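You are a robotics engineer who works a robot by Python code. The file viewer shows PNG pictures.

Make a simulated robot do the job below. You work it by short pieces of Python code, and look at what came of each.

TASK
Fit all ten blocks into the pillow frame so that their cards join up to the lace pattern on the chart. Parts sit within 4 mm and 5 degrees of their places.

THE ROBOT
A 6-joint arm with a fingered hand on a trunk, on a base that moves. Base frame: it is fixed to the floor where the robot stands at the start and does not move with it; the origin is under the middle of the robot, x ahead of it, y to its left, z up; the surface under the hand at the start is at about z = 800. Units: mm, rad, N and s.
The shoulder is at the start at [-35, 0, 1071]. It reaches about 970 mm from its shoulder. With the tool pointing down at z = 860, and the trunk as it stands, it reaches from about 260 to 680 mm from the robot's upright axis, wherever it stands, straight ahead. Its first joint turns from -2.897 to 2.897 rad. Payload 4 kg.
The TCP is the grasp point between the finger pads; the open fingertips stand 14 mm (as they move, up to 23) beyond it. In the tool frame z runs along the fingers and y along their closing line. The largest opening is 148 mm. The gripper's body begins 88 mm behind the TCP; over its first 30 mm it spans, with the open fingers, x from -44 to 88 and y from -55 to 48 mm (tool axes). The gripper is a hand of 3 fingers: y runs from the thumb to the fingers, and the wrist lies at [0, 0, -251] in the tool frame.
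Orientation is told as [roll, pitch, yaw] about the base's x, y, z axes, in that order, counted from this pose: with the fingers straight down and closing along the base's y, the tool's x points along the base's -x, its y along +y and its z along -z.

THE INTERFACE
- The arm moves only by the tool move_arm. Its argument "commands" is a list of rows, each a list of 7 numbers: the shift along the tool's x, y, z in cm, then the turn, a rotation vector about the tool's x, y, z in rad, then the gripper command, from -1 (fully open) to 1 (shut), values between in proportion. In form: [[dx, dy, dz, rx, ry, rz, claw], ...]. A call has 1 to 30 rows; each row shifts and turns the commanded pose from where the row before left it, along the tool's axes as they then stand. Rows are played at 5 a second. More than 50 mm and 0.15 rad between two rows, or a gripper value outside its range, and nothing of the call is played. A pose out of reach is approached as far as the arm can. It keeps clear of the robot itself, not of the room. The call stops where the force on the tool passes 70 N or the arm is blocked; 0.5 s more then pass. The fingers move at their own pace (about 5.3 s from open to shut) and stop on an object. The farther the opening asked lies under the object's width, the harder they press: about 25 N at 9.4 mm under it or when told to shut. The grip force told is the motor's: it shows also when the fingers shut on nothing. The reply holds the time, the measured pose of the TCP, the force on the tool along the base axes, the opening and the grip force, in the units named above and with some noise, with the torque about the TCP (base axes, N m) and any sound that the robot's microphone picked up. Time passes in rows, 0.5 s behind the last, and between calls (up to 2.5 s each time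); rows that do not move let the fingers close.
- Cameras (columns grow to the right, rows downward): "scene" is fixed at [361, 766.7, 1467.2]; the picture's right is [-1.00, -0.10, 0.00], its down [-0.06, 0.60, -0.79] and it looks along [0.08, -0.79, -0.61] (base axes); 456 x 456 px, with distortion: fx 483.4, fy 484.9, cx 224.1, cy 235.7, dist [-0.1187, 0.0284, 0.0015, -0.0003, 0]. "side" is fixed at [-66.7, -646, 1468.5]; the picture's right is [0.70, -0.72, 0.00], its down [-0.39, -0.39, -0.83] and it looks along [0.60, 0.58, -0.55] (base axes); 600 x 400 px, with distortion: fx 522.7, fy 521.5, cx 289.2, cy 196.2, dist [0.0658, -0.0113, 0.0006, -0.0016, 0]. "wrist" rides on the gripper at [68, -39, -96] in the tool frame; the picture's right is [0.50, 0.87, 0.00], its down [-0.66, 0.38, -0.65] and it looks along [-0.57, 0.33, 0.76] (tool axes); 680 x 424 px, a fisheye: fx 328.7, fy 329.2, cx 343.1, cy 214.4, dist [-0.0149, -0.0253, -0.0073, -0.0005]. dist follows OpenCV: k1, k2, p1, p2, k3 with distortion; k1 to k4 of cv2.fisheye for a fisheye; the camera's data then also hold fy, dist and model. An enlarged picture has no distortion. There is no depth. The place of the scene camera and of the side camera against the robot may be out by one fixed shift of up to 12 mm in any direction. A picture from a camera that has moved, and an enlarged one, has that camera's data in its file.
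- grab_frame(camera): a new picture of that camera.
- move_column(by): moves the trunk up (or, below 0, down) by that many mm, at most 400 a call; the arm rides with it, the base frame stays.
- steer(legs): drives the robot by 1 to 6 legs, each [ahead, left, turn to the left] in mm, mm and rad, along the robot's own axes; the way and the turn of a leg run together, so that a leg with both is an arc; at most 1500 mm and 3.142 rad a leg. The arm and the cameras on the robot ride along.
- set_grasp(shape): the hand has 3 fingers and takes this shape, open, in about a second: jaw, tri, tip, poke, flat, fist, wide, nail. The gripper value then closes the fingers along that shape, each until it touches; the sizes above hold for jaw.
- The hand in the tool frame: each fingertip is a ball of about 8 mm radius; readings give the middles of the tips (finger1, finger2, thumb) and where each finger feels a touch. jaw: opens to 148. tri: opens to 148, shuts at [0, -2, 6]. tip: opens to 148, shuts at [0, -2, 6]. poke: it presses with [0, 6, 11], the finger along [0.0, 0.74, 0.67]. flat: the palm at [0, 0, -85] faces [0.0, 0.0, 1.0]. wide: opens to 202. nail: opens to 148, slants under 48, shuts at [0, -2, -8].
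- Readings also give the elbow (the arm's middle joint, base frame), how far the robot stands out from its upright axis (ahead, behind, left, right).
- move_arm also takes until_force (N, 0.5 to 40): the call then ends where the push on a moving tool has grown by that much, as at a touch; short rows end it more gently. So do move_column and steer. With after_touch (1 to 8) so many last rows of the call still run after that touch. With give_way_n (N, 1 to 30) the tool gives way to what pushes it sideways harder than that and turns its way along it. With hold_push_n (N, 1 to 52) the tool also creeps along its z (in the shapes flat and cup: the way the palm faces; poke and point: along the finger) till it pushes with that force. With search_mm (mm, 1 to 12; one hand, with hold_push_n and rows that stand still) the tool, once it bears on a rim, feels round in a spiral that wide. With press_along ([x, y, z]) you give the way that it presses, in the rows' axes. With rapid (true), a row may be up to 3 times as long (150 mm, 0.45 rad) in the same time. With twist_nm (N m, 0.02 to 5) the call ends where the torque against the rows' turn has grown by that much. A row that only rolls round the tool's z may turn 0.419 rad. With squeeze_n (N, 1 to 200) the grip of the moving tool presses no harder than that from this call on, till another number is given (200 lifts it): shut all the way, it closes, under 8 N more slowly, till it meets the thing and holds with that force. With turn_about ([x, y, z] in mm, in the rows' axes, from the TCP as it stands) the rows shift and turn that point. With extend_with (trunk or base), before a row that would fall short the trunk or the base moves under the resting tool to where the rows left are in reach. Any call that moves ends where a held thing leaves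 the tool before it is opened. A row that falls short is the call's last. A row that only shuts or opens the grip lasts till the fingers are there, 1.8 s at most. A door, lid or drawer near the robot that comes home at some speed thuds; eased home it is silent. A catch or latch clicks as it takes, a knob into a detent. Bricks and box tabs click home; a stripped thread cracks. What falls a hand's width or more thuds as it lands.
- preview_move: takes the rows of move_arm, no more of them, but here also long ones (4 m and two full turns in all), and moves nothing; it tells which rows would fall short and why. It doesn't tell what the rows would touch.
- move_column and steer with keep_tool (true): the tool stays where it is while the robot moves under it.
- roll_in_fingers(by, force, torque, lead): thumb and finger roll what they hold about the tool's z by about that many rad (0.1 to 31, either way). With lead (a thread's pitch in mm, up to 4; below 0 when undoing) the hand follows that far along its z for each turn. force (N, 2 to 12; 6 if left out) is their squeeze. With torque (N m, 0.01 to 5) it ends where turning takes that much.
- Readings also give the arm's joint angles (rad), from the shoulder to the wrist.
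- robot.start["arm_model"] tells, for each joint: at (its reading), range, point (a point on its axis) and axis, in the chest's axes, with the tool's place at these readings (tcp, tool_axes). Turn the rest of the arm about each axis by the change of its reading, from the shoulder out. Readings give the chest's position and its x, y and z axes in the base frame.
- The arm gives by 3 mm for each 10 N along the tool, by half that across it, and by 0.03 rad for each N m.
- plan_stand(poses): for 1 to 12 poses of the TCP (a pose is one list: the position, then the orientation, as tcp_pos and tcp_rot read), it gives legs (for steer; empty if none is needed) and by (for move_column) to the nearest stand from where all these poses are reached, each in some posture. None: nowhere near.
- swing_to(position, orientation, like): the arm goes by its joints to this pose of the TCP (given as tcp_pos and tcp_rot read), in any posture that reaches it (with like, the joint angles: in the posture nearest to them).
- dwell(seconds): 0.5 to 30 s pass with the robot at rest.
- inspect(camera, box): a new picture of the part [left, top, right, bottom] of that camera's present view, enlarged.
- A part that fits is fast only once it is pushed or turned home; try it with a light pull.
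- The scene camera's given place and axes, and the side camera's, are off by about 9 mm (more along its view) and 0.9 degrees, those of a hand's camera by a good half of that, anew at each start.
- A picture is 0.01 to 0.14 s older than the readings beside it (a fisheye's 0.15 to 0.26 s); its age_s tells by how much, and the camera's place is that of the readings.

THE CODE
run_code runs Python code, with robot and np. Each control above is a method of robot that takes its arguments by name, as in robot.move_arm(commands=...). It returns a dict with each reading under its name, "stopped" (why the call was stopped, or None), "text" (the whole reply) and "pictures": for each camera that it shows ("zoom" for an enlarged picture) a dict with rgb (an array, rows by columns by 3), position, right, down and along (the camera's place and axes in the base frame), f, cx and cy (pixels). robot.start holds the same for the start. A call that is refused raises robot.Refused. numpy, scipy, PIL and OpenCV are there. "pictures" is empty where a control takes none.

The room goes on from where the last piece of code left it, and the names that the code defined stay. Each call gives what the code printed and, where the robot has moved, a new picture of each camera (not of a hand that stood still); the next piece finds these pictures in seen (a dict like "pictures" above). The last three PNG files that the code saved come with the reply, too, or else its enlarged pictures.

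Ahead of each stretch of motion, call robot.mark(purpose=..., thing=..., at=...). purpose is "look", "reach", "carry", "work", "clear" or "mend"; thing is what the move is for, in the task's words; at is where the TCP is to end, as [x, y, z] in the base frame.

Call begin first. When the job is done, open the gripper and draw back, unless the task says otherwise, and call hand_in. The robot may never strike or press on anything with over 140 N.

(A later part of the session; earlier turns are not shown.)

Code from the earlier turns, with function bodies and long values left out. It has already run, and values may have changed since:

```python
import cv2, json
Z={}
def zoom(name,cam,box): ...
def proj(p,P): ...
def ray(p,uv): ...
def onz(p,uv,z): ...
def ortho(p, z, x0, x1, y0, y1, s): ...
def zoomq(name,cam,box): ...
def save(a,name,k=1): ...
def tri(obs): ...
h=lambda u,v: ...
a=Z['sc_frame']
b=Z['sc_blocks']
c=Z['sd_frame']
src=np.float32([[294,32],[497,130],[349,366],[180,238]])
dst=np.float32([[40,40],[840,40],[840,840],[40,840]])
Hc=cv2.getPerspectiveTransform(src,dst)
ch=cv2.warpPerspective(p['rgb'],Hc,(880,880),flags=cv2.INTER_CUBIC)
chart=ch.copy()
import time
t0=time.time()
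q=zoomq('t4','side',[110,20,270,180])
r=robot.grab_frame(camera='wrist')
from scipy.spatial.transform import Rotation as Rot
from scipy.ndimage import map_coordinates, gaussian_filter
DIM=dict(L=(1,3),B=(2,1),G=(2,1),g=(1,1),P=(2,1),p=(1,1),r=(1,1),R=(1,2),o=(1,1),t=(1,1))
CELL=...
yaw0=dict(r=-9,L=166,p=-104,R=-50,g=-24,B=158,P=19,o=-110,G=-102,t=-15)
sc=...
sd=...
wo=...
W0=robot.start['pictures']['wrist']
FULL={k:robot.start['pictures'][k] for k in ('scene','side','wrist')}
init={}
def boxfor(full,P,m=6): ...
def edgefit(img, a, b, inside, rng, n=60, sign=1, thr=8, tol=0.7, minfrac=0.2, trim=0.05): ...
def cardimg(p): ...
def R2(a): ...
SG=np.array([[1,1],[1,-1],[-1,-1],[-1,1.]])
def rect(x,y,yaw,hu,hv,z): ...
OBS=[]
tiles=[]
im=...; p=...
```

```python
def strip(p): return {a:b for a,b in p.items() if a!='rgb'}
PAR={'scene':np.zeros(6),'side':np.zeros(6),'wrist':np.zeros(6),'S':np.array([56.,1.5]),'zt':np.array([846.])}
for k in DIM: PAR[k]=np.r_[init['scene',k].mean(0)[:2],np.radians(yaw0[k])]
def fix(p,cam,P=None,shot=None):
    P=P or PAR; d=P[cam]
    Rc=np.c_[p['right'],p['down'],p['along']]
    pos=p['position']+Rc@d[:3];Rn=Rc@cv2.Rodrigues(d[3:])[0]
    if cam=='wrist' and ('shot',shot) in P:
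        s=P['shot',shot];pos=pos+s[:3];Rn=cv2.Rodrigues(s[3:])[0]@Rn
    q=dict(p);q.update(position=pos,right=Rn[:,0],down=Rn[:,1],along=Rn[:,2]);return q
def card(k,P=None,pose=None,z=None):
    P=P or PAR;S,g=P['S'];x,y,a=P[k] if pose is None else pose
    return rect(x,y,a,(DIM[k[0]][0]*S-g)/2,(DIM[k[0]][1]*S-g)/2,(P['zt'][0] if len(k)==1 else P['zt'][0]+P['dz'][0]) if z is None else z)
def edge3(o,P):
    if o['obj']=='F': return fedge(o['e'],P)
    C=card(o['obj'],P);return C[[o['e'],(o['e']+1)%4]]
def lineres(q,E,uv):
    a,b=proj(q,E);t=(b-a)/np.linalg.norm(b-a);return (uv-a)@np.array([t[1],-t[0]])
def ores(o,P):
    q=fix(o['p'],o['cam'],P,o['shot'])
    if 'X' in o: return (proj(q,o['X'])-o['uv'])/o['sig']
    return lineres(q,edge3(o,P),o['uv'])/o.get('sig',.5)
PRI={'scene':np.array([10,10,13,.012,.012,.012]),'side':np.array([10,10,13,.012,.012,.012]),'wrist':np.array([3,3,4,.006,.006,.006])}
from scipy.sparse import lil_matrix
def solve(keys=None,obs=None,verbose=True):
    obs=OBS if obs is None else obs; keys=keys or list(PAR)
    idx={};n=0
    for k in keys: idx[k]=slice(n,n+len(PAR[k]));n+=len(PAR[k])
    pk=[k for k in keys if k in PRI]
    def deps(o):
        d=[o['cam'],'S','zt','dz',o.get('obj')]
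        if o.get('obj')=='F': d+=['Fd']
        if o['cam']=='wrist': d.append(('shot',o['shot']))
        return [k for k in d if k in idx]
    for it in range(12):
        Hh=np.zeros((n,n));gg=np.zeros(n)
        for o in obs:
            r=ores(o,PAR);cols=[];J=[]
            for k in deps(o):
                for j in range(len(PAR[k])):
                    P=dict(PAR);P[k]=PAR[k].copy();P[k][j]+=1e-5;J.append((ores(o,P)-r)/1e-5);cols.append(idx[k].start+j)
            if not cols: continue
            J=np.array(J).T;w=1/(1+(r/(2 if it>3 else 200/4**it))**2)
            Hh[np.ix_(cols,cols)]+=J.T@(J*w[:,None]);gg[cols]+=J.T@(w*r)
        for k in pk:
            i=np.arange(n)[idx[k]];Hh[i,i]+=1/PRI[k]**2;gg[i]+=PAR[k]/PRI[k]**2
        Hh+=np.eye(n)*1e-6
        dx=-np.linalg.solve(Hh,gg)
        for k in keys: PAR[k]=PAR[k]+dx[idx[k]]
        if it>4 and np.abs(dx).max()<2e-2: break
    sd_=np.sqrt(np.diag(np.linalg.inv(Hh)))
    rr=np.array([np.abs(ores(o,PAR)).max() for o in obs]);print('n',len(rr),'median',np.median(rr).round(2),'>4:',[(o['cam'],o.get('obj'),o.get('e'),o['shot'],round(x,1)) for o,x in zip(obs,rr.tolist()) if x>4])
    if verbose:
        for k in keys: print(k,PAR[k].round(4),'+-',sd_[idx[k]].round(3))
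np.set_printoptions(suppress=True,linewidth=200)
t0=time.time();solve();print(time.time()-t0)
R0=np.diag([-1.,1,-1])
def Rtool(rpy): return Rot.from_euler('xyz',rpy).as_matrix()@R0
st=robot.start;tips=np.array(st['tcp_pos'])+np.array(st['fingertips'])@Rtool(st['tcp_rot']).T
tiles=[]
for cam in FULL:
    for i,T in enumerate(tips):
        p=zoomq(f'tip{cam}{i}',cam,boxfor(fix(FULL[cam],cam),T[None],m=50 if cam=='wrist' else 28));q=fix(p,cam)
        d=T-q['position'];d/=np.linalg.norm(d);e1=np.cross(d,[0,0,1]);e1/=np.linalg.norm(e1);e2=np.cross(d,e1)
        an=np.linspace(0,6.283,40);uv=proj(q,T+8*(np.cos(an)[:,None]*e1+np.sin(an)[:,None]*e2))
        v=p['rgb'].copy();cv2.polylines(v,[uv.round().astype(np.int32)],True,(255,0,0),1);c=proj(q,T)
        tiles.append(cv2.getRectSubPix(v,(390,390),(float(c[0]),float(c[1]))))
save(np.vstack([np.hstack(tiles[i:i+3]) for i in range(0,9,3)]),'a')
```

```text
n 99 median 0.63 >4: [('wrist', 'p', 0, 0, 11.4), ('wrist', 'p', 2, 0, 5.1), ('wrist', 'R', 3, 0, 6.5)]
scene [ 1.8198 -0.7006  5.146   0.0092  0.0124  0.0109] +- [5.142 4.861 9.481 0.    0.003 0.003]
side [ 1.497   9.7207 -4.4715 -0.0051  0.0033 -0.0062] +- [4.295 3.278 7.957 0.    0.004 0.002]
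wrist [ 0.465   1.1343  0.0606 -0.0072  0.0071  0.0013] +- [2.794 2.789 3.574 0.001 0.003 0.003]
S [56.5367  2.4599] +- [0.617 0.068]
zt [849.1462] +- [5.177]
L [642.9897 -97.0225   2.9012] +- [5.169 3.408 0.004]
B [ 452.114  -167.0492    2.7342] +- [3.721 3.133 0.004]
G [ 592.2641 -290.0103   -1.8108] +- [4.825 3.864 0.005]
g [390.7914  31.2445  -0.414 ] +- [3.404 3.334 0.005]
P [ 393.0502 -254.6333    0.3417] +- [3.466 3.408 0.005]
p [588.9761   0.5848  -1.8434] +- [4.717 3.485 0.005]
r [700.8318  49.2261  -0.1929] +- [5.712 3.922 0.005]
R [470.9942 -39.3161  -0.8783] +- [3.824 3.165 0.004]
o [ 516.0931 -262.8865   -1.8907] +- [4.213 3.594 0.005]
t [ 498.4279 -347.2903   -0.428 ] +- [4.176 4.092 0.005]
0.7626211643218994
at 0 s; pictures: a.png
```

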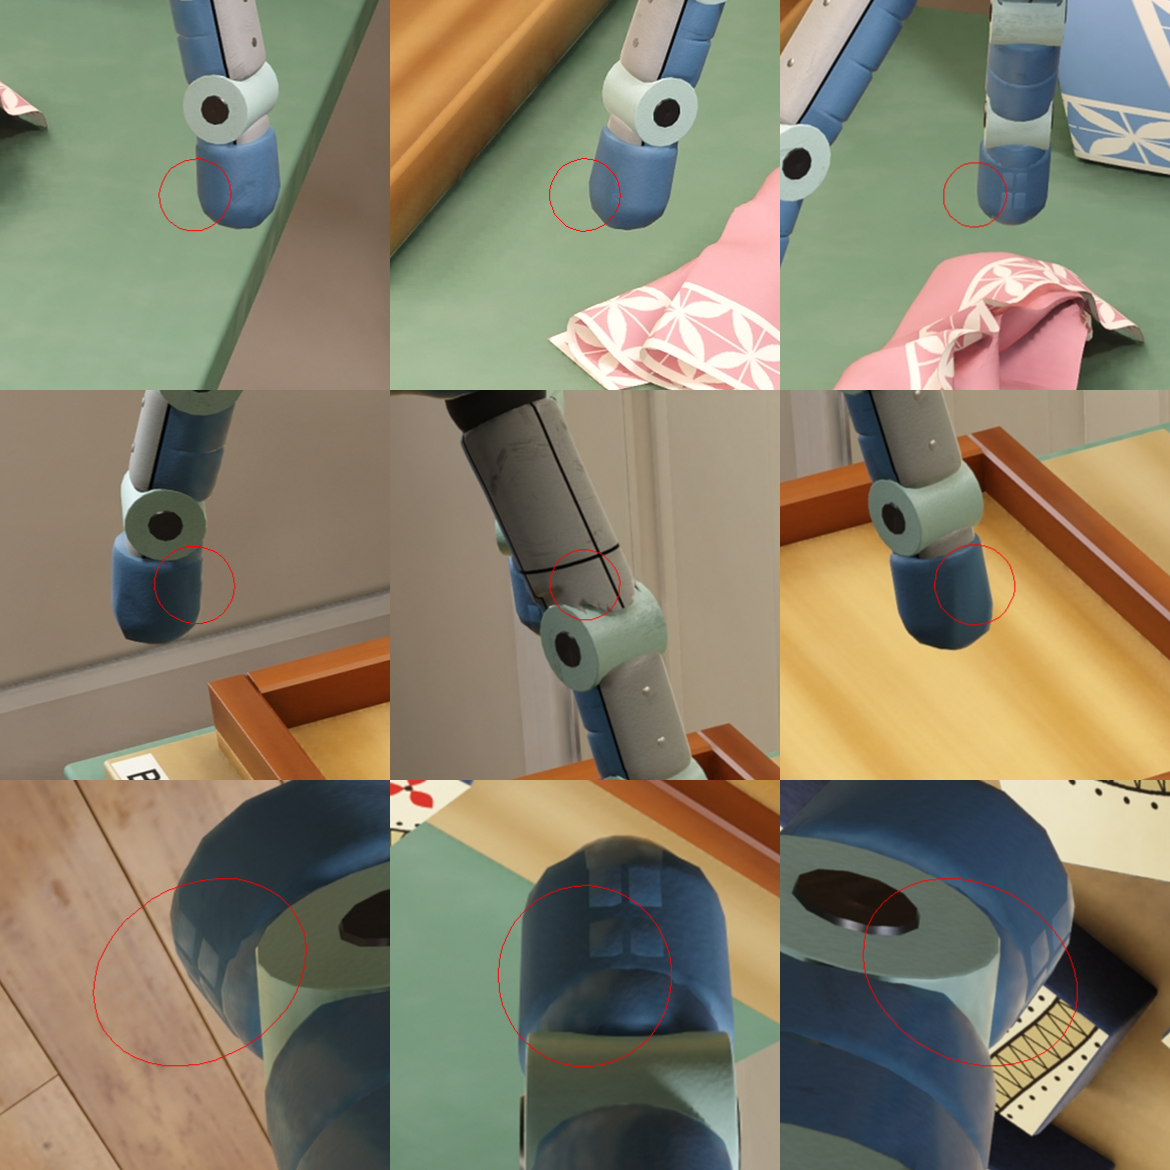

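```python
def darkblob(p,uv0,thr=None):
    g=gaussian_filter(p['rgb'][...,1].astype(float),1);u,v=np.round(uv0).astype(int)
    c=g[v,u];thr=thr or c+22
    n,lab,stt,cen=cv2.connectedComponentsWithStats((g<thr).astype(np.uint8));l=lab[v,u]
    return cen[l],stt[l]
Rt0=Rtool(st['tcp_rot']);T0=np.array(st['tcp_pos'])
FA=np.radians([30,150,-90])
def disc(i,j,sg,P):
    r,z,w=P['J'][3*j:3*j+3];a=FA[i]
    return np.array([r*np.cos(a)-sg*w*np.sin(a),r*np.sin(a)+sg*w*np.cos(a),z])
PAR['J']=np.array([66.,-45,11,79,-14,10])
spec=[('scene',Z['t3'],[(0,0,(511/1.6,532/1.6)),(0,1,(532/1.6,630/1.6)),(1,0,(192/1.6,523/1.6)),(1,1,(159/1.6,617/1.6))]),
('side',Z['t4'],[(0,0,(1038/1.6-456,383/1.6)),(0,1,(1017/1.6-456,470/1.6)),(2,0,(1329/1.6-456,419/1.6)),(2,1,(1359/1.6-456,514/1.6))]),
('wrist',W0,[(0,0,(600,172)),(0,1,(568,98)),(2,0,(108,171)),(2,1,(132,95))])]
DO=[];tiles=[]
for cam,p0,L in spec:
    for i,j,uv in L:
        X=p0['position']+ray(p0,uv)[0]*500
        p=zoomq('d',cam,boxfor(FULL[cam],X[None],m=50 if cam=='wrist' else 28));c,s=darkblob(p,proj(p,X))
        sg=min((1,-1),key=lambda s_:np.linalg.norm(T0+Rt0@disc(i,j,s_,PAR)-p['position']))
        print(cam,i,j,sg,c,s,p['f'])
        DO.append(dict(cam=cam,p=strip(p),obj='J',e=(i,j,sg),uv=c,shot=0,sig=6 if cam=='wrist' else 1.2,T=(T0,Rt0)))
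        v=p['rgb'].copy();cv2.circle(v,tuple(c.round().astype(int)),2,(255,0,0),-1);tiles.append(cv2.getRectSubPix(v,(300,300),(float(c[0]),float(c[1]))))
save(np.vstack([np.hstack(tiles[i:i+4]) for i in range(0,12,4)]),'a')
tipn=np.array([[71,41,6],[-71,41,6],[0,-82,6.]])
TO=[]
for cam,i,uv in [('scene',0,(238,192)),('scene',1,(232,193)),('scene',2,(232,192)),('side',0,(156,214)),('side',2,(165,220)),('wrist',1,(237,148))]:
    p=Z[f'tip{cam}{i}'];c=proj(fix(p,cam),tips[i])+np.array(uv)-194.5
    TO.append(dict(cam=cam,p=strip(p),X=T0+Rt0@tipn[i],uv=c,sig=10 if cam=='wrist' else 3,shot=0,e=i))
_ores=ores
def ores(o,P):
    if o.get('obj')=='J':
        q=fix(o['p'],o['cam'],P,None);return (proj(q,o['T'][0]+o['T'][1]@disc(*o['e'],P))-o['uv'])/o['sig']
    return _ores(o,P)
OBS+=DO+TO
solve()
```

```text
scene 0 0 1 [222.25     231.965625] [209 217  28  30 640] 3697.4
scene 0 1 1 [225.47173489 229.01364522] [213 216  26  27 513] 3730.4
scene 1 0 -1 [228.24531516 230.24361158] [215 216  27  29 587] 3747.1
scene 1 1 -1 [224.83189655 231.25431034] [213 219  24  25 464] 3775.3
side 0 0 -1 [301.76382979 201.76595745] [283 186  38  33 940] 3641.2
side 0 1 -1 [300.6458616  199.93622795] [284 186  34  29 737] 3635.9
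side 2 0 1 [300.94137353 196.79229481] [289 180  25  34 597] 3630.6
side 2 1 1 [300.17264574 196.42825112] [290 182  21  29 446] 3625.5
wrist 0 0 -1 [239.71214502 378.82344411] [ 167  343  149   74 8275] 789.4
wrist 0 1 -1 [229.16523911 413.45824411] [ 185  392   93   45 2802] 804.5
wrist 2 0 1 [416.50866507 377.61075841] [  333   334   173    91 11656] 973.2
wrist 2 1 1 [434.97009675 410.23248314] [ 385  386  102   52 3411] 909.8
n 117 median 0.37 >4: [('wrist', 'g', 1, 0, 20.3), ('wrist', 'p', 0, 0, 15.7), ('wrist', 'R', 1, 0, 11.7)]
scene [-10.9093  -1.6033  12.0446   0.01     0.0158   0.0131] +- [1.616 0.948 3.579 0.    0.002 0.001]
side [ 5.0074  4.8111  7.7739 -0.005   0.0051 -0.0035] +- [1.346 0.487 3.133 0.    0.002 0.001]
wrist [-2.8303  5.7368  7.4917 -0.0114  0.0045  0.0012] +- [0.259 0.311 0.569 0.    0.002 0.001]
S [56.0925  2.4803] +- [0.231 0.06 ]
zt [851.2878] +- [1.057]
L [650.2883 -96.394    2.898 ] +- [1.31  0.744 0.002]
B [ 460.6197 -165.3834    2.7315] +- [0.586 0.528 0.002]
G [ 599.2227 -287.8661   -1.8145] +- [1.178 1.081 0.002]
g [400.6884  31.99    -0.4171] +- [0.372 0.543 0.002]
P [ 401.812  -252.0448    0.3384] +- [0.501 0.761 0.002]
p [597.0646   0.7081  -1.8476] +- [1.102 0.706 0.002]
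r [708.2006  48.6309  -0.1955] +- [1.561 0.978 0.003]
R [480.0161 -38.5564  -0.881 ] +- [0.63  0.451 0.002]
o [ 523.8005 -260.6633   -1.8944] +- [0.882 0.902 0.003]
t [ 505.9606 -344.3895   -0.4316] +- [0.902 1.184 0.003]
J [ 65.8671 -47.2095   8.8789  77.4349 -15.4586   8.0498] +- [0.304 0.415 0.322 0.353 0.383 0.345]
at 0 s; pictures: a.png
```

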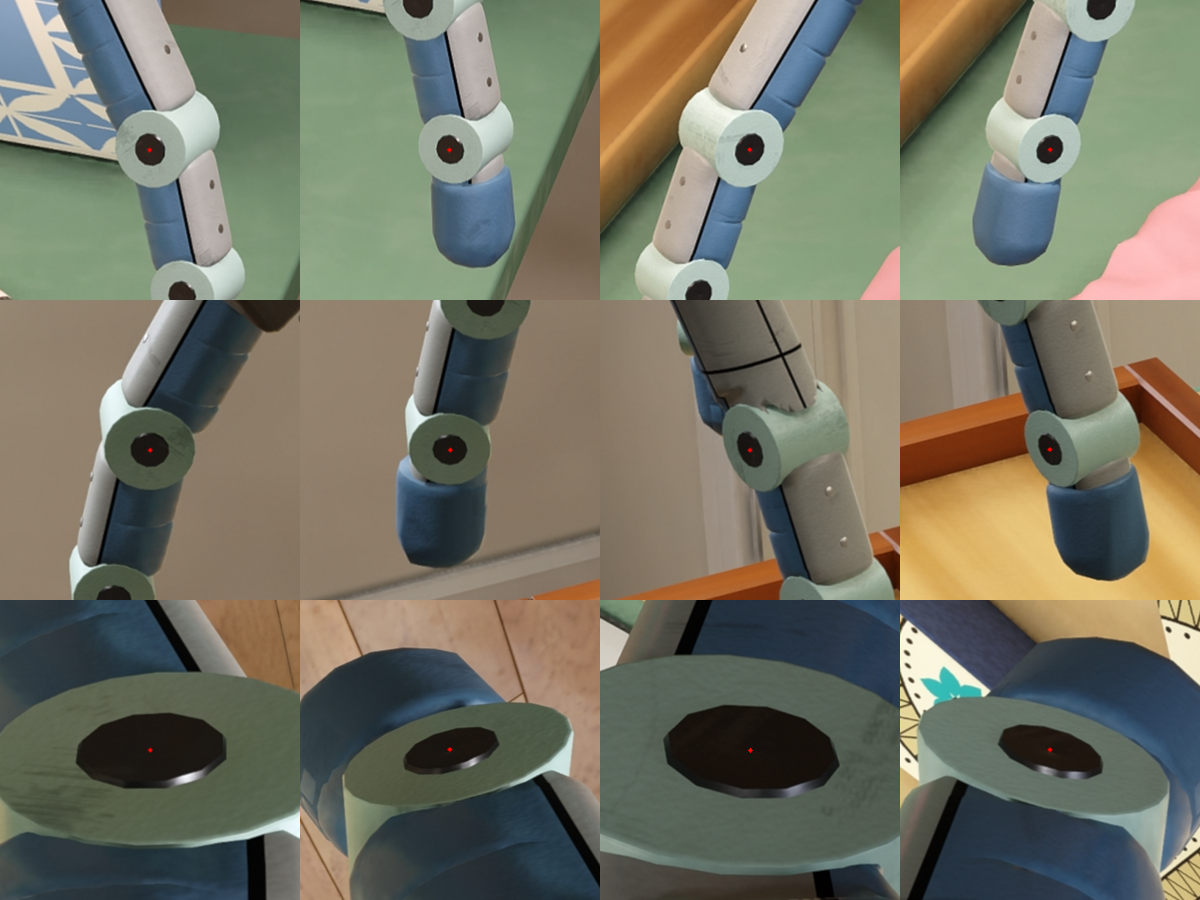

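```python
PRI['wrist']=np.array([5,5,7,.008,.008,.008])
a=fix(Z['sc_frame'],'scene');c=fix(Z['sd_frame'],'side')
FC={}
for n,o in {'FL':[(a,h(68,549)),(c,h(680,101))],'FR':[(a,h(387,171)),(c,h(982,368))],'NR':[(a,h(859,284)),(c,h(353,568))],'NL':[(a,h(640,727)),(c,h(117,249))]}.items():
    FC[n],e=tri(o);print(n,FC[n].round(1),e)
for cam,nm in (('scene','a'),('side','b'),('wrist','c')):
    tiles=[]
    for n,X in FC.items():
        Xc=X+.15*(np.mean(list(FC.values()),0)-X)-[0,0,8]
        p=zoomq(f'F{cam}{n}',cam,boxfor(fix(FULL[cam],cam),Xc[None],m=45 if cam=='wrist' else 28));tiles.append(p['rgb'])
    save(np.vstack([np.hstack(tiles[:2]),np.hstack(tiles[:1:-1])]),nm)
```

```text
FL [726.1 275.3 837.4] [0.0, 0.0]
FR [660.7  31.7 837.4] [0.1, 0.1]
NR [417.5  96.3 837.1] [0.3, 0.3]
NL [482.3 339.3 837. ] [0.3, 0.3]
at 0 s; pictures: a.png, b.png, c.png
```

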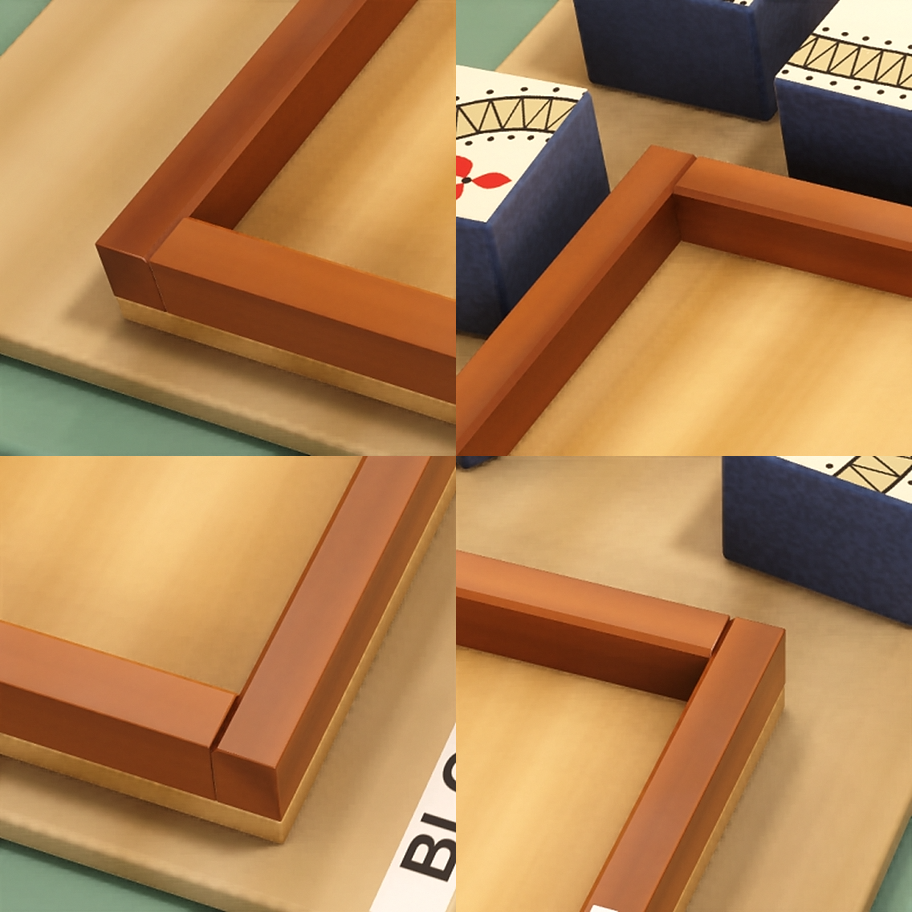

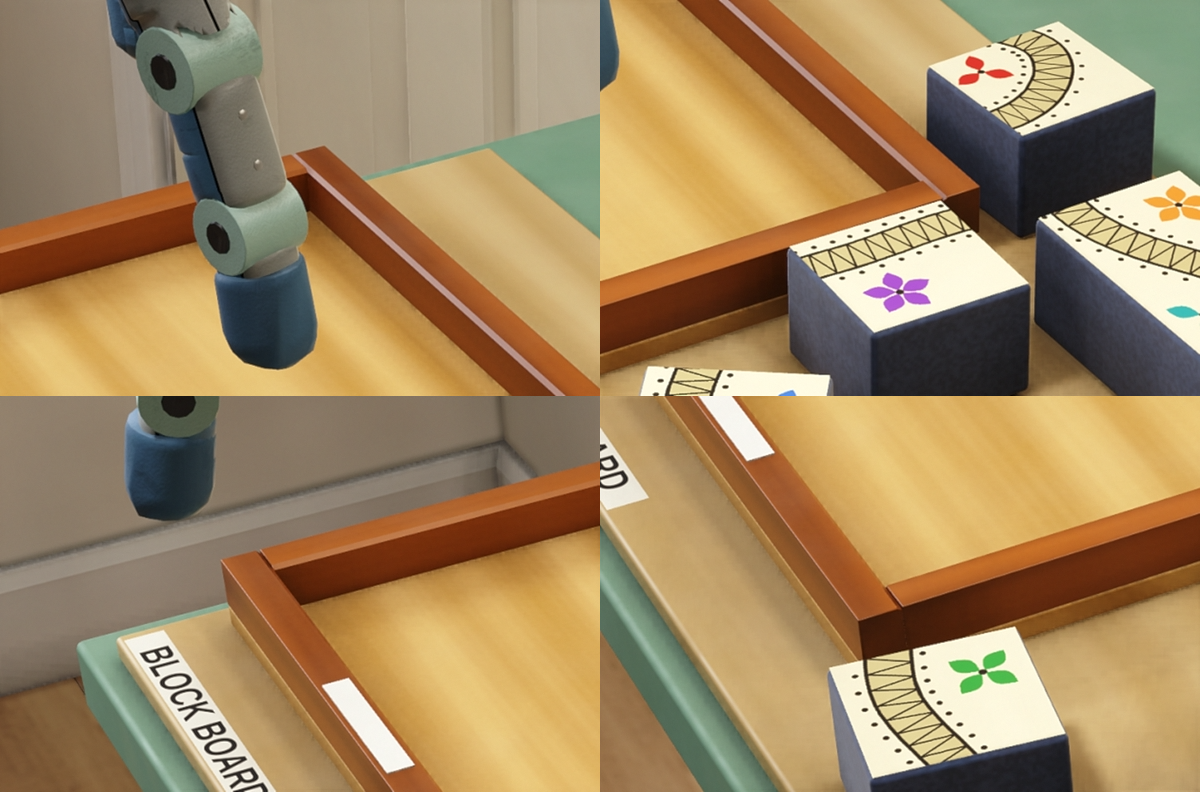

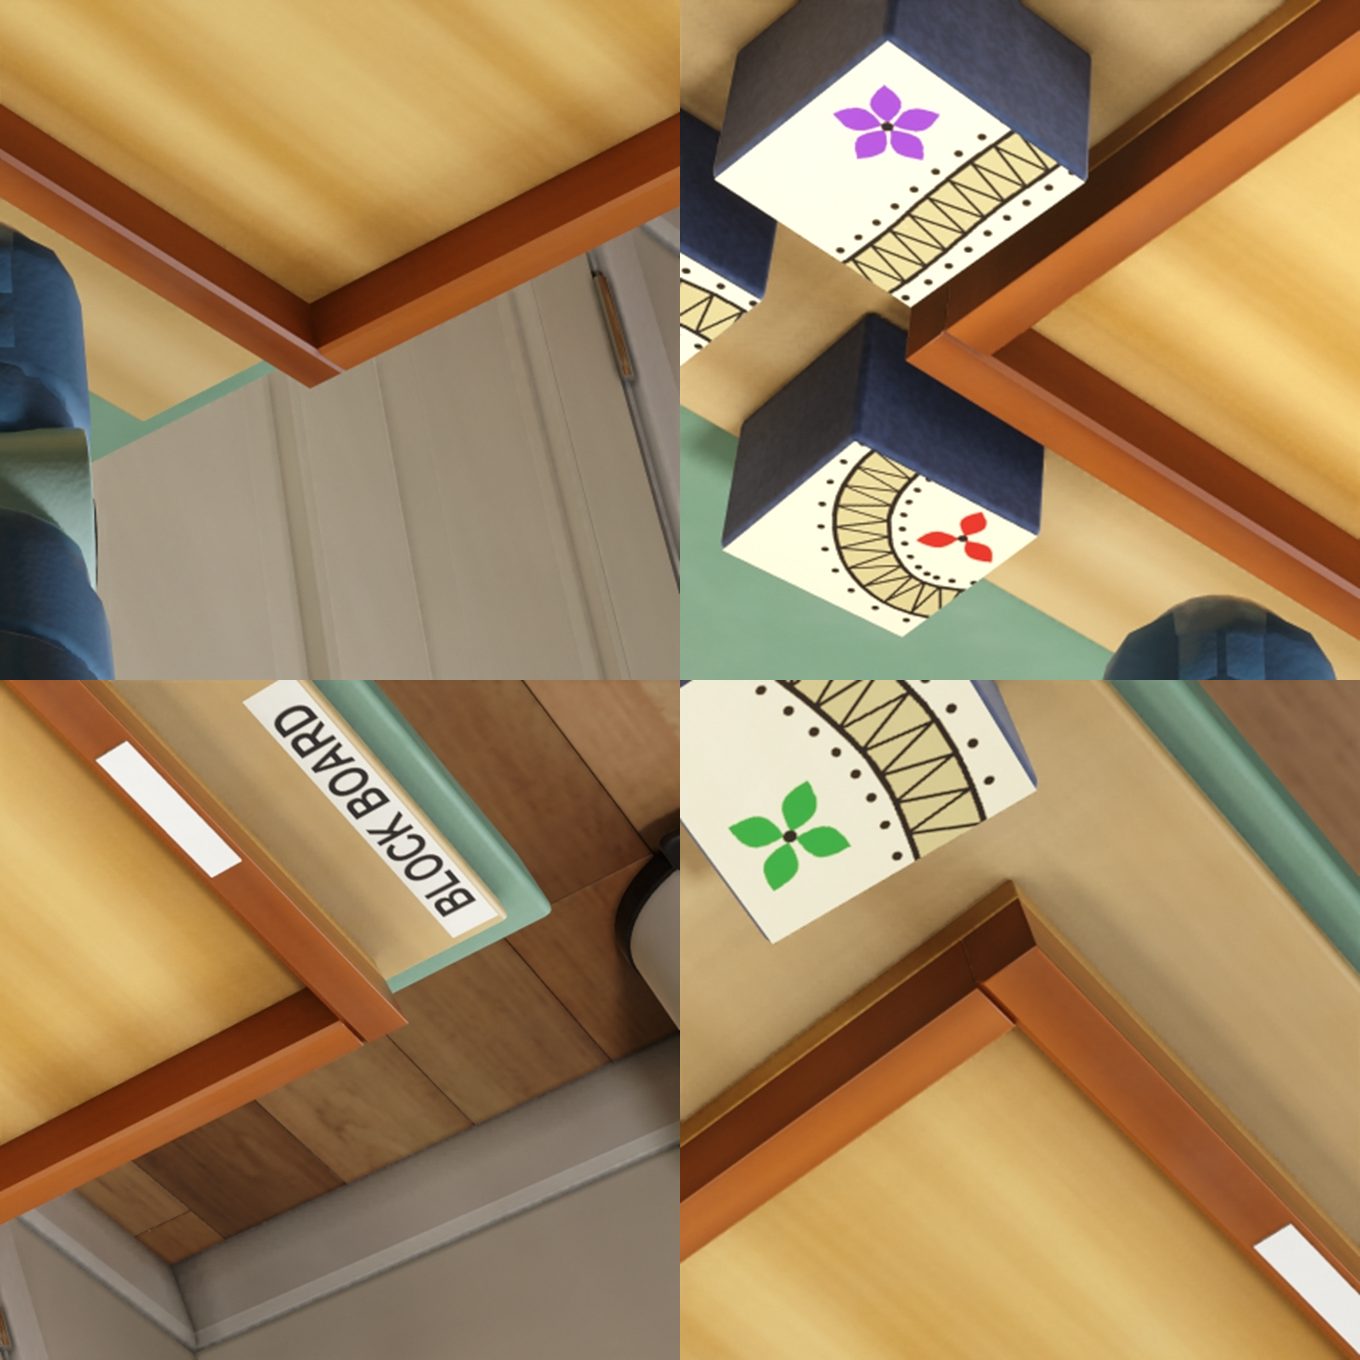

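```python
PAR['F']=np.r_[np.mean(list(FC.values()),0)[:2],np.radians(-14.9)]
PAR['Fd']=np.array([126.,112.,837.2,818.,2.]) # ho,hi,ztop,zfloor,chamfer
def fedge(e,P):
    ty,i=e;ho,hi,zt,zf,c=P['Fd'];hh,z=[(ho,zt),(hi,zf),(ho,zf),(hi,zt-c),(hi+c,zt)][ty]
    C=rect(*P['F'],hh,hh,z);E=C[[i,(i+1)%4]];return E
def lineres(q,E,uv):
    n=np.cross(E[0]-q['position'],E[1]-q['position']);l=np.array([n@q['right'],n@q['down'],n@q['along']])
    return ((uv[:,0]-q['cx'])*l[0]+(uv[:,1]-q['cy'])*l[1]+q['f']*l[2])/np.hypot(l[0],l[1])
def clipseg(q,E,shape,m=12,mask=None):
    s=np.linspace(0,1,200);X=E[0]+s[:,None]*(E[1]-E[0]);uv=proj(q,X);H,W=shape[:2]
    ok=(uv[:,0]>m)&(uv[:,0]<W-m)&(uv[:,1]>m)&(uv[:,1]<H-m)&((X-q['position'])@q['along']>10)
    if ok.sum()<8: return None
    i=np.where(ok)[0];return uv[i[0]],uv[i[-1]],X[i].mean(0)
def frame_obs(p,cam,shot,rng=6,vis=None,minfrac=.3):
    q=fix(p,cam,None,shot);im=gaussian_filter(p['rgb'][...,1].astype(float),.8);out=[]
    ho,hi,zt,zf,c=PAR['Fd']
    for i in range(4):
        nrm=np.r_[R2(PAR['F'][2]-i*np.pi/2)@[1,0],0];dc=(q['position'][:2]-PAR['F'][:2])@nrm[:2];hz=q['position'][2]-zt
        L=[]
        if dc<ho-5: L.append((0,1))
        if dc<hi-10: L.append((1,-1))
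        if dc>ho+.25*hz: L.append((2,1))
        if dc>hi+5: L.append((3 if dc-hi<hz else 4,-1))
        for ty,s in L:
            E=fedge((ty,i),PAR);cs=clipseg(q,E,im.shape)
            if cs is None or np.linalg.norm(cs[0]-cs[1])<80: continue
            f=edgefit(im,cs[0],cs[1],proj(q,cs[2]+s*3*nrm),rng,thr=3,minfrac=minfrac)
            if f is None: continue
            out.append(dict(cam=cam,p=strip(p),obj='F',e=(ty,i),uv=f[0],q=f[1],shot=shot,sig=.7))
            if vis is not None: cv2.line(vis,tuple(f[0][0].round().astype(int)),tuple(f[0][1].round().astype(int)),(0,0,255),2)
    return out
def card_obs(p,cam,k,shot,rng=4,vis=None,C=None,minfrac=.25):
    q=fix(p,cam,None,shot);im=cardimg(p);C=card(k) if C is None else C;out=[]
    for e in range(4):
        cs=clipseg(q,C[[e,(e+1)%4]],im.shape)
        if cs is None or np.linalg.norm(cs[0]-cs[1])<40: continue
        f=edgefit(im,cs[0],cs[1],proj(q,cs[2]+.1*(C.mean(0)-cs[2])),rng,thr=4,minfrac=minfrac)
        if f is None: continue
        out.append(dict(cam=cam,p=strip(p),obj=k,e=e,uv=f[0],q=f[1],shot=shot))
        if vis is not None: cv2.line(vis,tuple(f[0][0].round().astype(int)),tuple(f[0][1].round().astype(int)),(255,0,0),2)
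    return out
for rng in (8,4):
    OBS=DO+TO
    for (cam,k) in init: OBS+=card_obs(Z[cam+'_'+k],cam,k,0)
    for cam in FULL:
        for n in FC: OBS+=frame_obs(Z[f'F{cam}{n}'],cam,0,rng)
    solve(verbose=rng==4)
def drawbox(p,cam,pose,hu,hv,z0,z1,v,shot=None,col=(255,0,0),k=1):
    q=fix(p,cam,None,shot);A=rect(*pose,hu,hv,z0);B=rect(*pose,hu,hv,z1)
    f=lambda X:tuple((((proj(q,X)+.5)*k-.5)*16).round().astype(int).tolist())
    for i in range(4):
        for X,Y in ((A[i],A[(i+1)%4]),(B[i],B[(i+1)%4]),(A[i],B[i])): cv2.line(v,f(X),f(Y),col,1,cv2.LINE_AA,4)
for nm,cam,o in (('t1','side','a'),('t2','wrist','b'),('scene_g','scene','c')):
    v=cv2.resize(Z[nm]['rgb'],None,fx=2,fy=2,interpolation=cv2.INTER_CUBIC);drawbox(Z[nm],cam,PAR['g'],27.5,27.5,PAR['zt'][0]-40.3,PAR['zt'][0]-.3,v,k=2);save(v,o)
```

```text
n 167 median 0.33 >4: [('wrist', 'F', (3, 2), 0, 9.9), ('wrist', 'F', (3, 2), 0, 10.3)]
n 164 median 0.32 >4: []
scene [-10.8352  -1.5553  12.1035   0.01     0.0158   0.0127] +- [1.609 0.94  3.583 0.    0.002 0.001]
side [ 5.1385  4.9618  8.6876 -0.0046  0.0046 -0.0036] +- [1.349 0.464 3.128 0.    0.002 0.001]
wrist [-2.9433  5.4245  7.4656 -0.0122  0.0055  0.0011] +- [0.206 0.279 0.57  0.    0.001 0.001]
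S [56.0424  2.4812] +- [0.231 0.056]
zt [851.5333] +- [1.052]
L [649.9607 -95.9443   2.8981] +- [1.3   0.715 0.002]
B [ 460.4326 -165.0269    2.7318] +- [0.576 0.506 0.002]
G [ 598.9735 -287.2876   -1.8142] +- [1.166 1.059 0.002]
g [400.5325  32.287   -0.4167] +- [0.359 0.527 0.002]
P [ 401.7276 -251.6132    0.339 ] +- [0.489 0.746 0.002]
p [596.7866   1.1294  -1.8475] +- [1.094 0.683 0.002]
r [707.8569  49.0784  -0.1952] +- [1.554 0.957 0.002]
R [479.8743 -38.1971  -0.8805] +- [0.621 0.427 0.002]
o [ 523.6141 -260.1476   -1.8939] +- [0.871 0.882 0.003]
t [ 505.7974 -343.8199   -0.4314] +- [0.891 1.168 0.003]
J [ 65.9184 -47.2525   9.0671  77.4781 -15.5482   8.2385] +- [0.302 0.415 0.305 0.352 0.381 0.332]
F [571.5861 186.2693  -0.2607] +- [1.1   1.205 0.002]
Fd [126.1305 112.4217 837.3938 819.9214   1.3213] +- [0.516 0.467 1.112 1.182 0.167]
at 0 s; pictures: a.png, b.png, c.png
```

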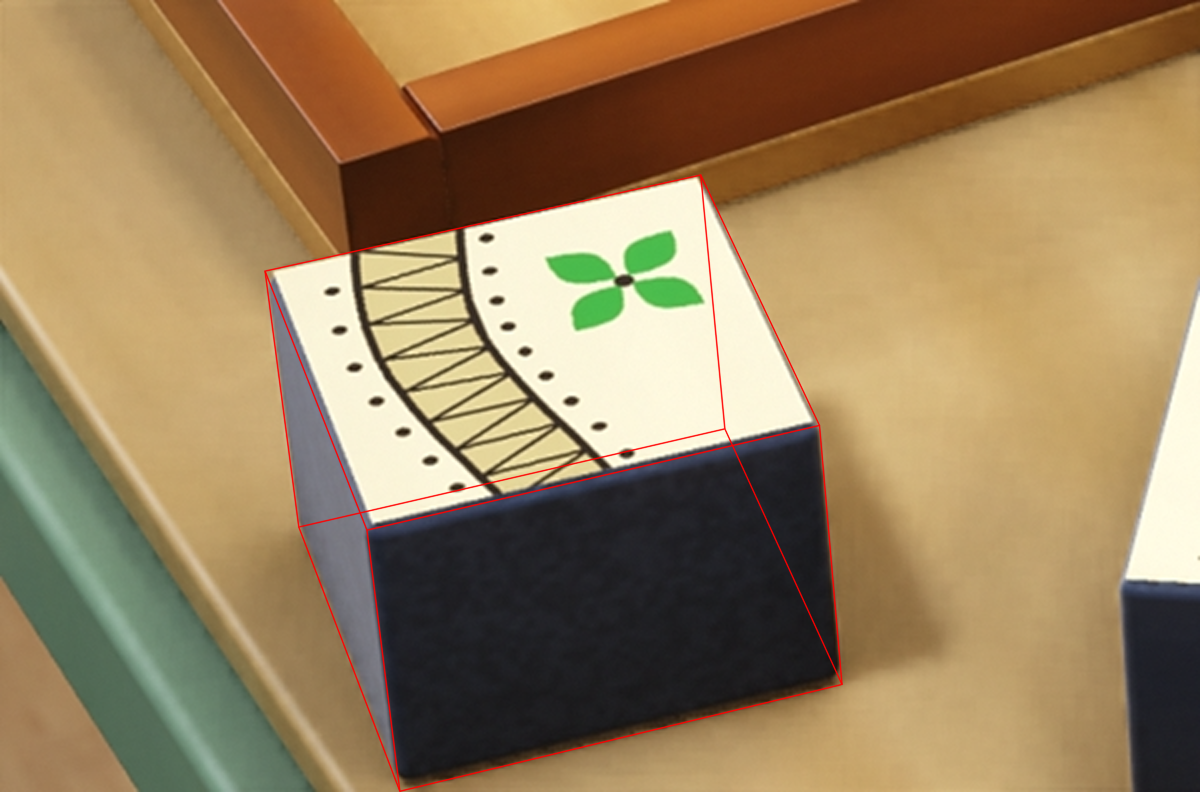

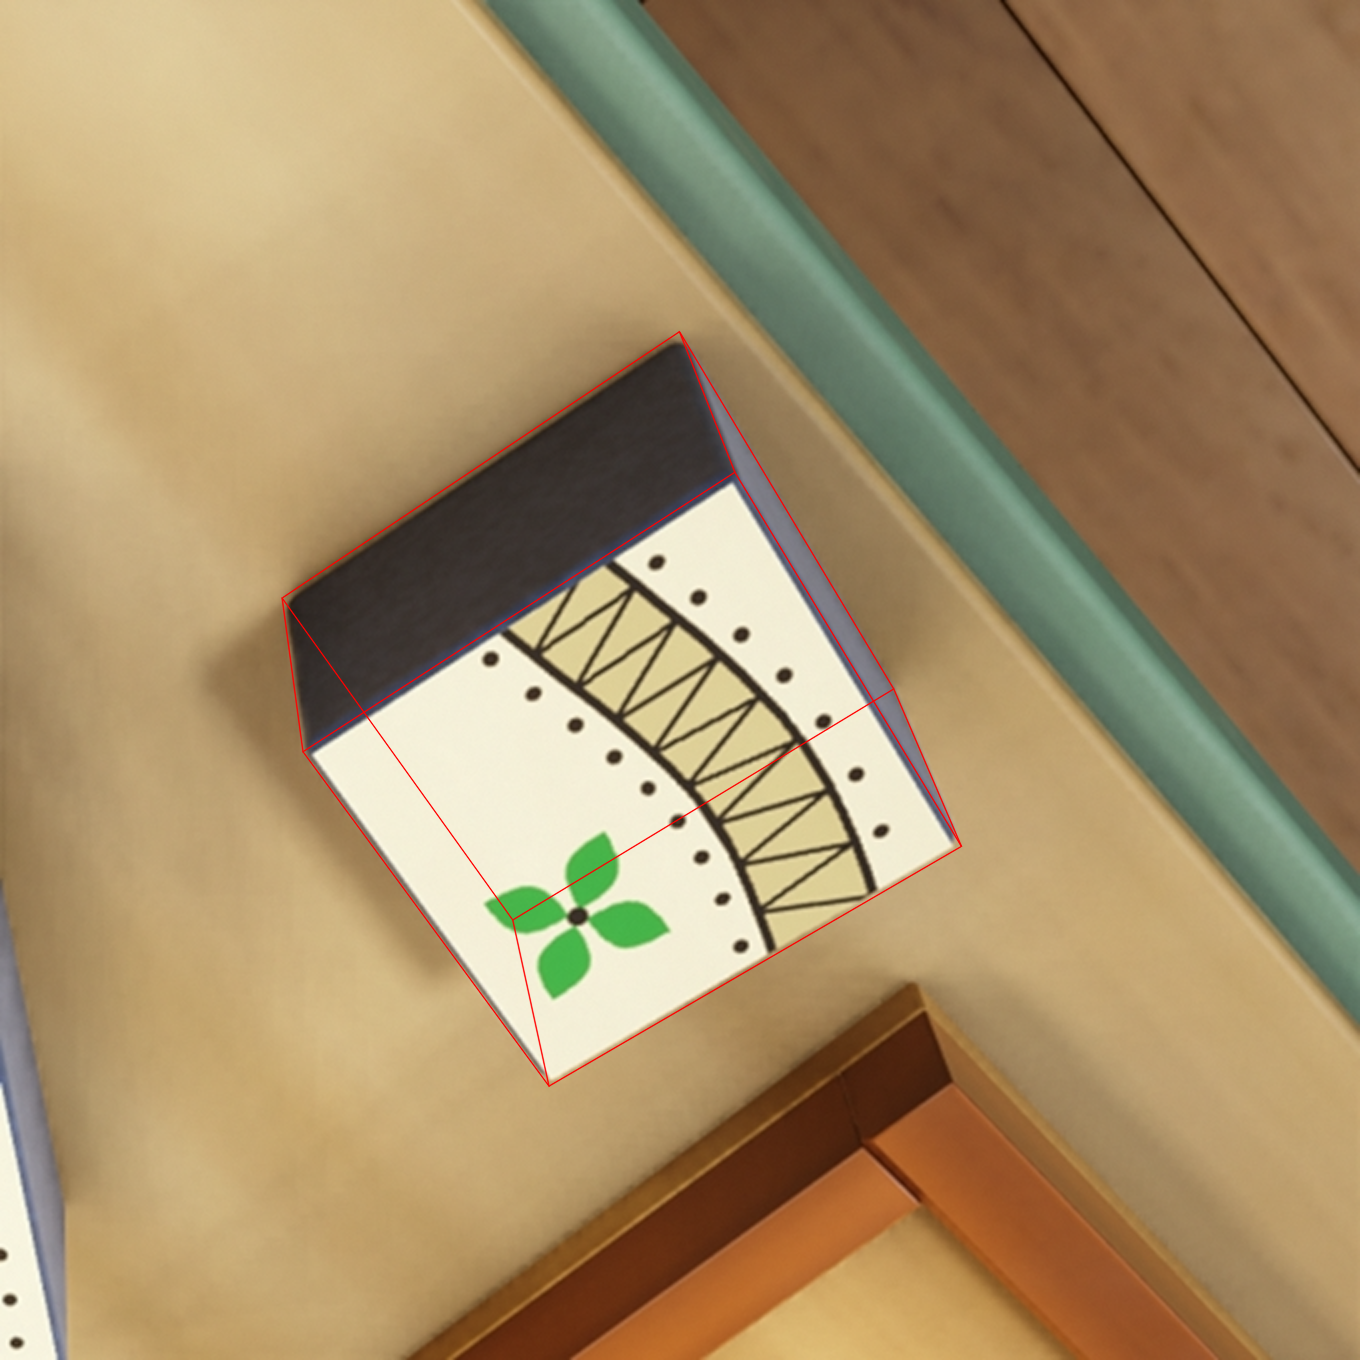

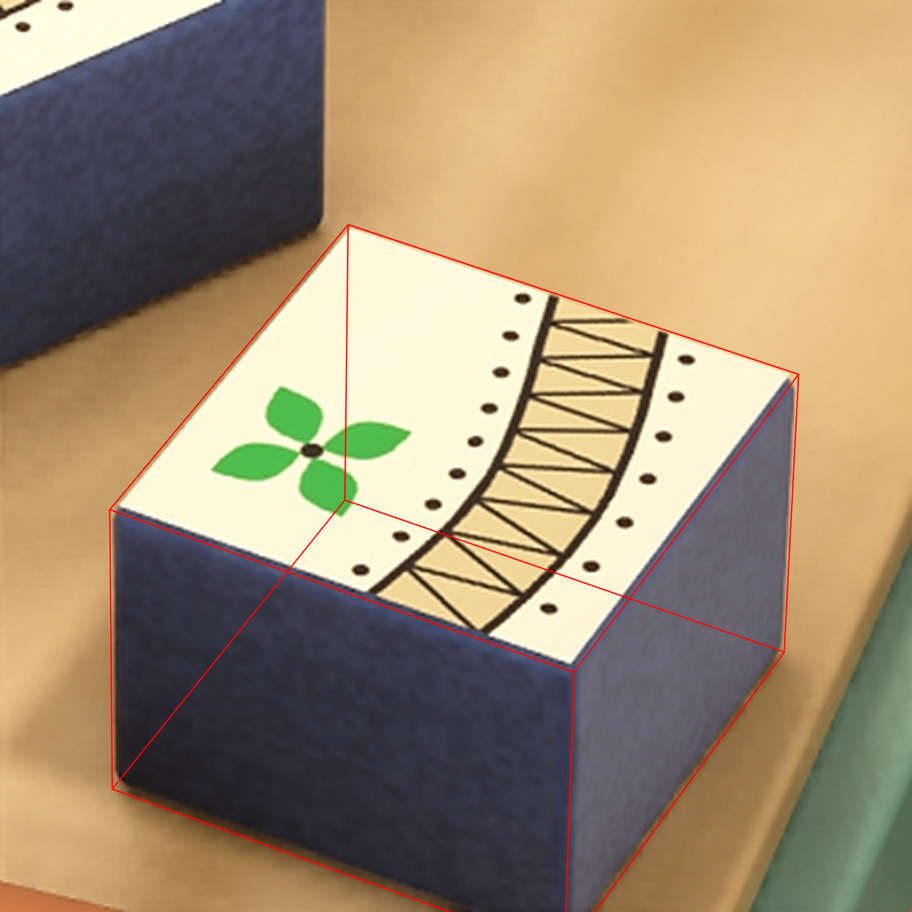

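```python
def target(k,du=0,dv=0):
    F=PAR['F'];return np.r_[F[:2]+R2(F[2])@(np.array(CELL[k])*56+[du,dv]),F[2]]
for k in DIM: print(k,PAR[k].round(2),target(k).round(2),np.degrees(target(k)[2]-PAR[k][2]).round(0))
poses=[[*PAR[k][:2],z,0,0,-1.] for k,z in (('r',850),('r',930),('L',850),('G',850),('G',930),('g',850),('t',850))]+[[*target(k)[:2],z,0,0,-1.] for k,z in (('L',850),('L',930),('G',930),('t',850))]
print(robot.plan_stand(poses=poses)['text'])
v=ortho(fix(FULL['side'],'side'),851.5,100,900,-500,450,1.2);w=ortho(fix(FULL['scene'],'scene'),800,-100,900,-500,450,1.)
for k in DIM:
    for pose,col in ((PAR[k],(255,0,0)),(target(k),(0,0,255))):
        C=card(k,pose=pose);uv=np.c_[450-C[:,1],900-C[:,0]]*1.2;cv2.polylines(v,[uv.round().astype(np.int32)],True,col,1)
        c=uv.mean(0);cv2.arrowedLine(v,tuple(c.astype(int)),tuple(((uv[0]+uv[1])/2).astype(int)),col,1);cv2.putText(v,k,tuple(c.astype(int)),0,.6,col,1)
save(v,'a');save(w,'b')
# each card turned chart-up, laid out in its planned cell
lay=np.zeros((800,800,3),np.uint8)
def paste(lay,k,q,pose,z):
    nu,nv=DIM[k];us=(nu/2-(np.arange(nu*200)+.5)/200)*56;vs=(nv/2-(np.arange(nv*200)+.5)/200)*56
    U,V=np.meshgrid(us,vs,indexing='ij');XY=np.stack([U,V],-1)@R2(pose[2]).T+pose[:2]
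    uv=proj(q,np.dstack([XY,np.full_like(U,z)])).astype(np.float32)
    r0=int((2-CELL[k][0]-nu/2)*200);c0=int((2-CELL[k][1]-nv/2)*200)
    lay[r0:r0+nu*200,c0:c0+nv*200]=cv2.remap(q['rgb'],uv[...,0],uv[...,1],cv2.INTER_CUBIC)
for k in DIM: paste(lay,k,fix(Z['side_'+k],'side'),PAR[k],PAR['zt'][0])
save(np.hstack([lay,chart[40:840,40:840]]),'c')
```

```text
L [649.96 -95.94   2.9 ] [659.97 191.67  -0.26] -181.0
B [ 460.43 -165.03    2.73] [604.04  90.67  -0.26] -171.0
G [ 598.97 -287.29   -1.81] [593.24 267.43  -0.26] 89.0
g [400.53  32.29  -0.42] [605.86 206.1   -0.26] 9.0
P [ 401.73 -251.61    0.34] [564.37 159.22  -0.26] -34.0
p [596.79   1.13  -1.85] [551.75 220.54  -0.26] 91.0
r [707.86  49.08  -0.2 ] [522.88 112.33  -0.26] -4.0
R [479.87 -38.2   -0.88] [504.86 262.03  -0.26] 36.0
o [ 523.61 -260.15   -1.89] [483.21 180.87  -0.26] 94.0
t [ 505.8  -343.82   -0.43] [468.77 126.76  -0.26] 10.0
legs: [[150.0, 0.0, 0.0]]
by: 0.0
at 0 s; pictures: scene, wrist, side, a.png, b.png, c.png
```

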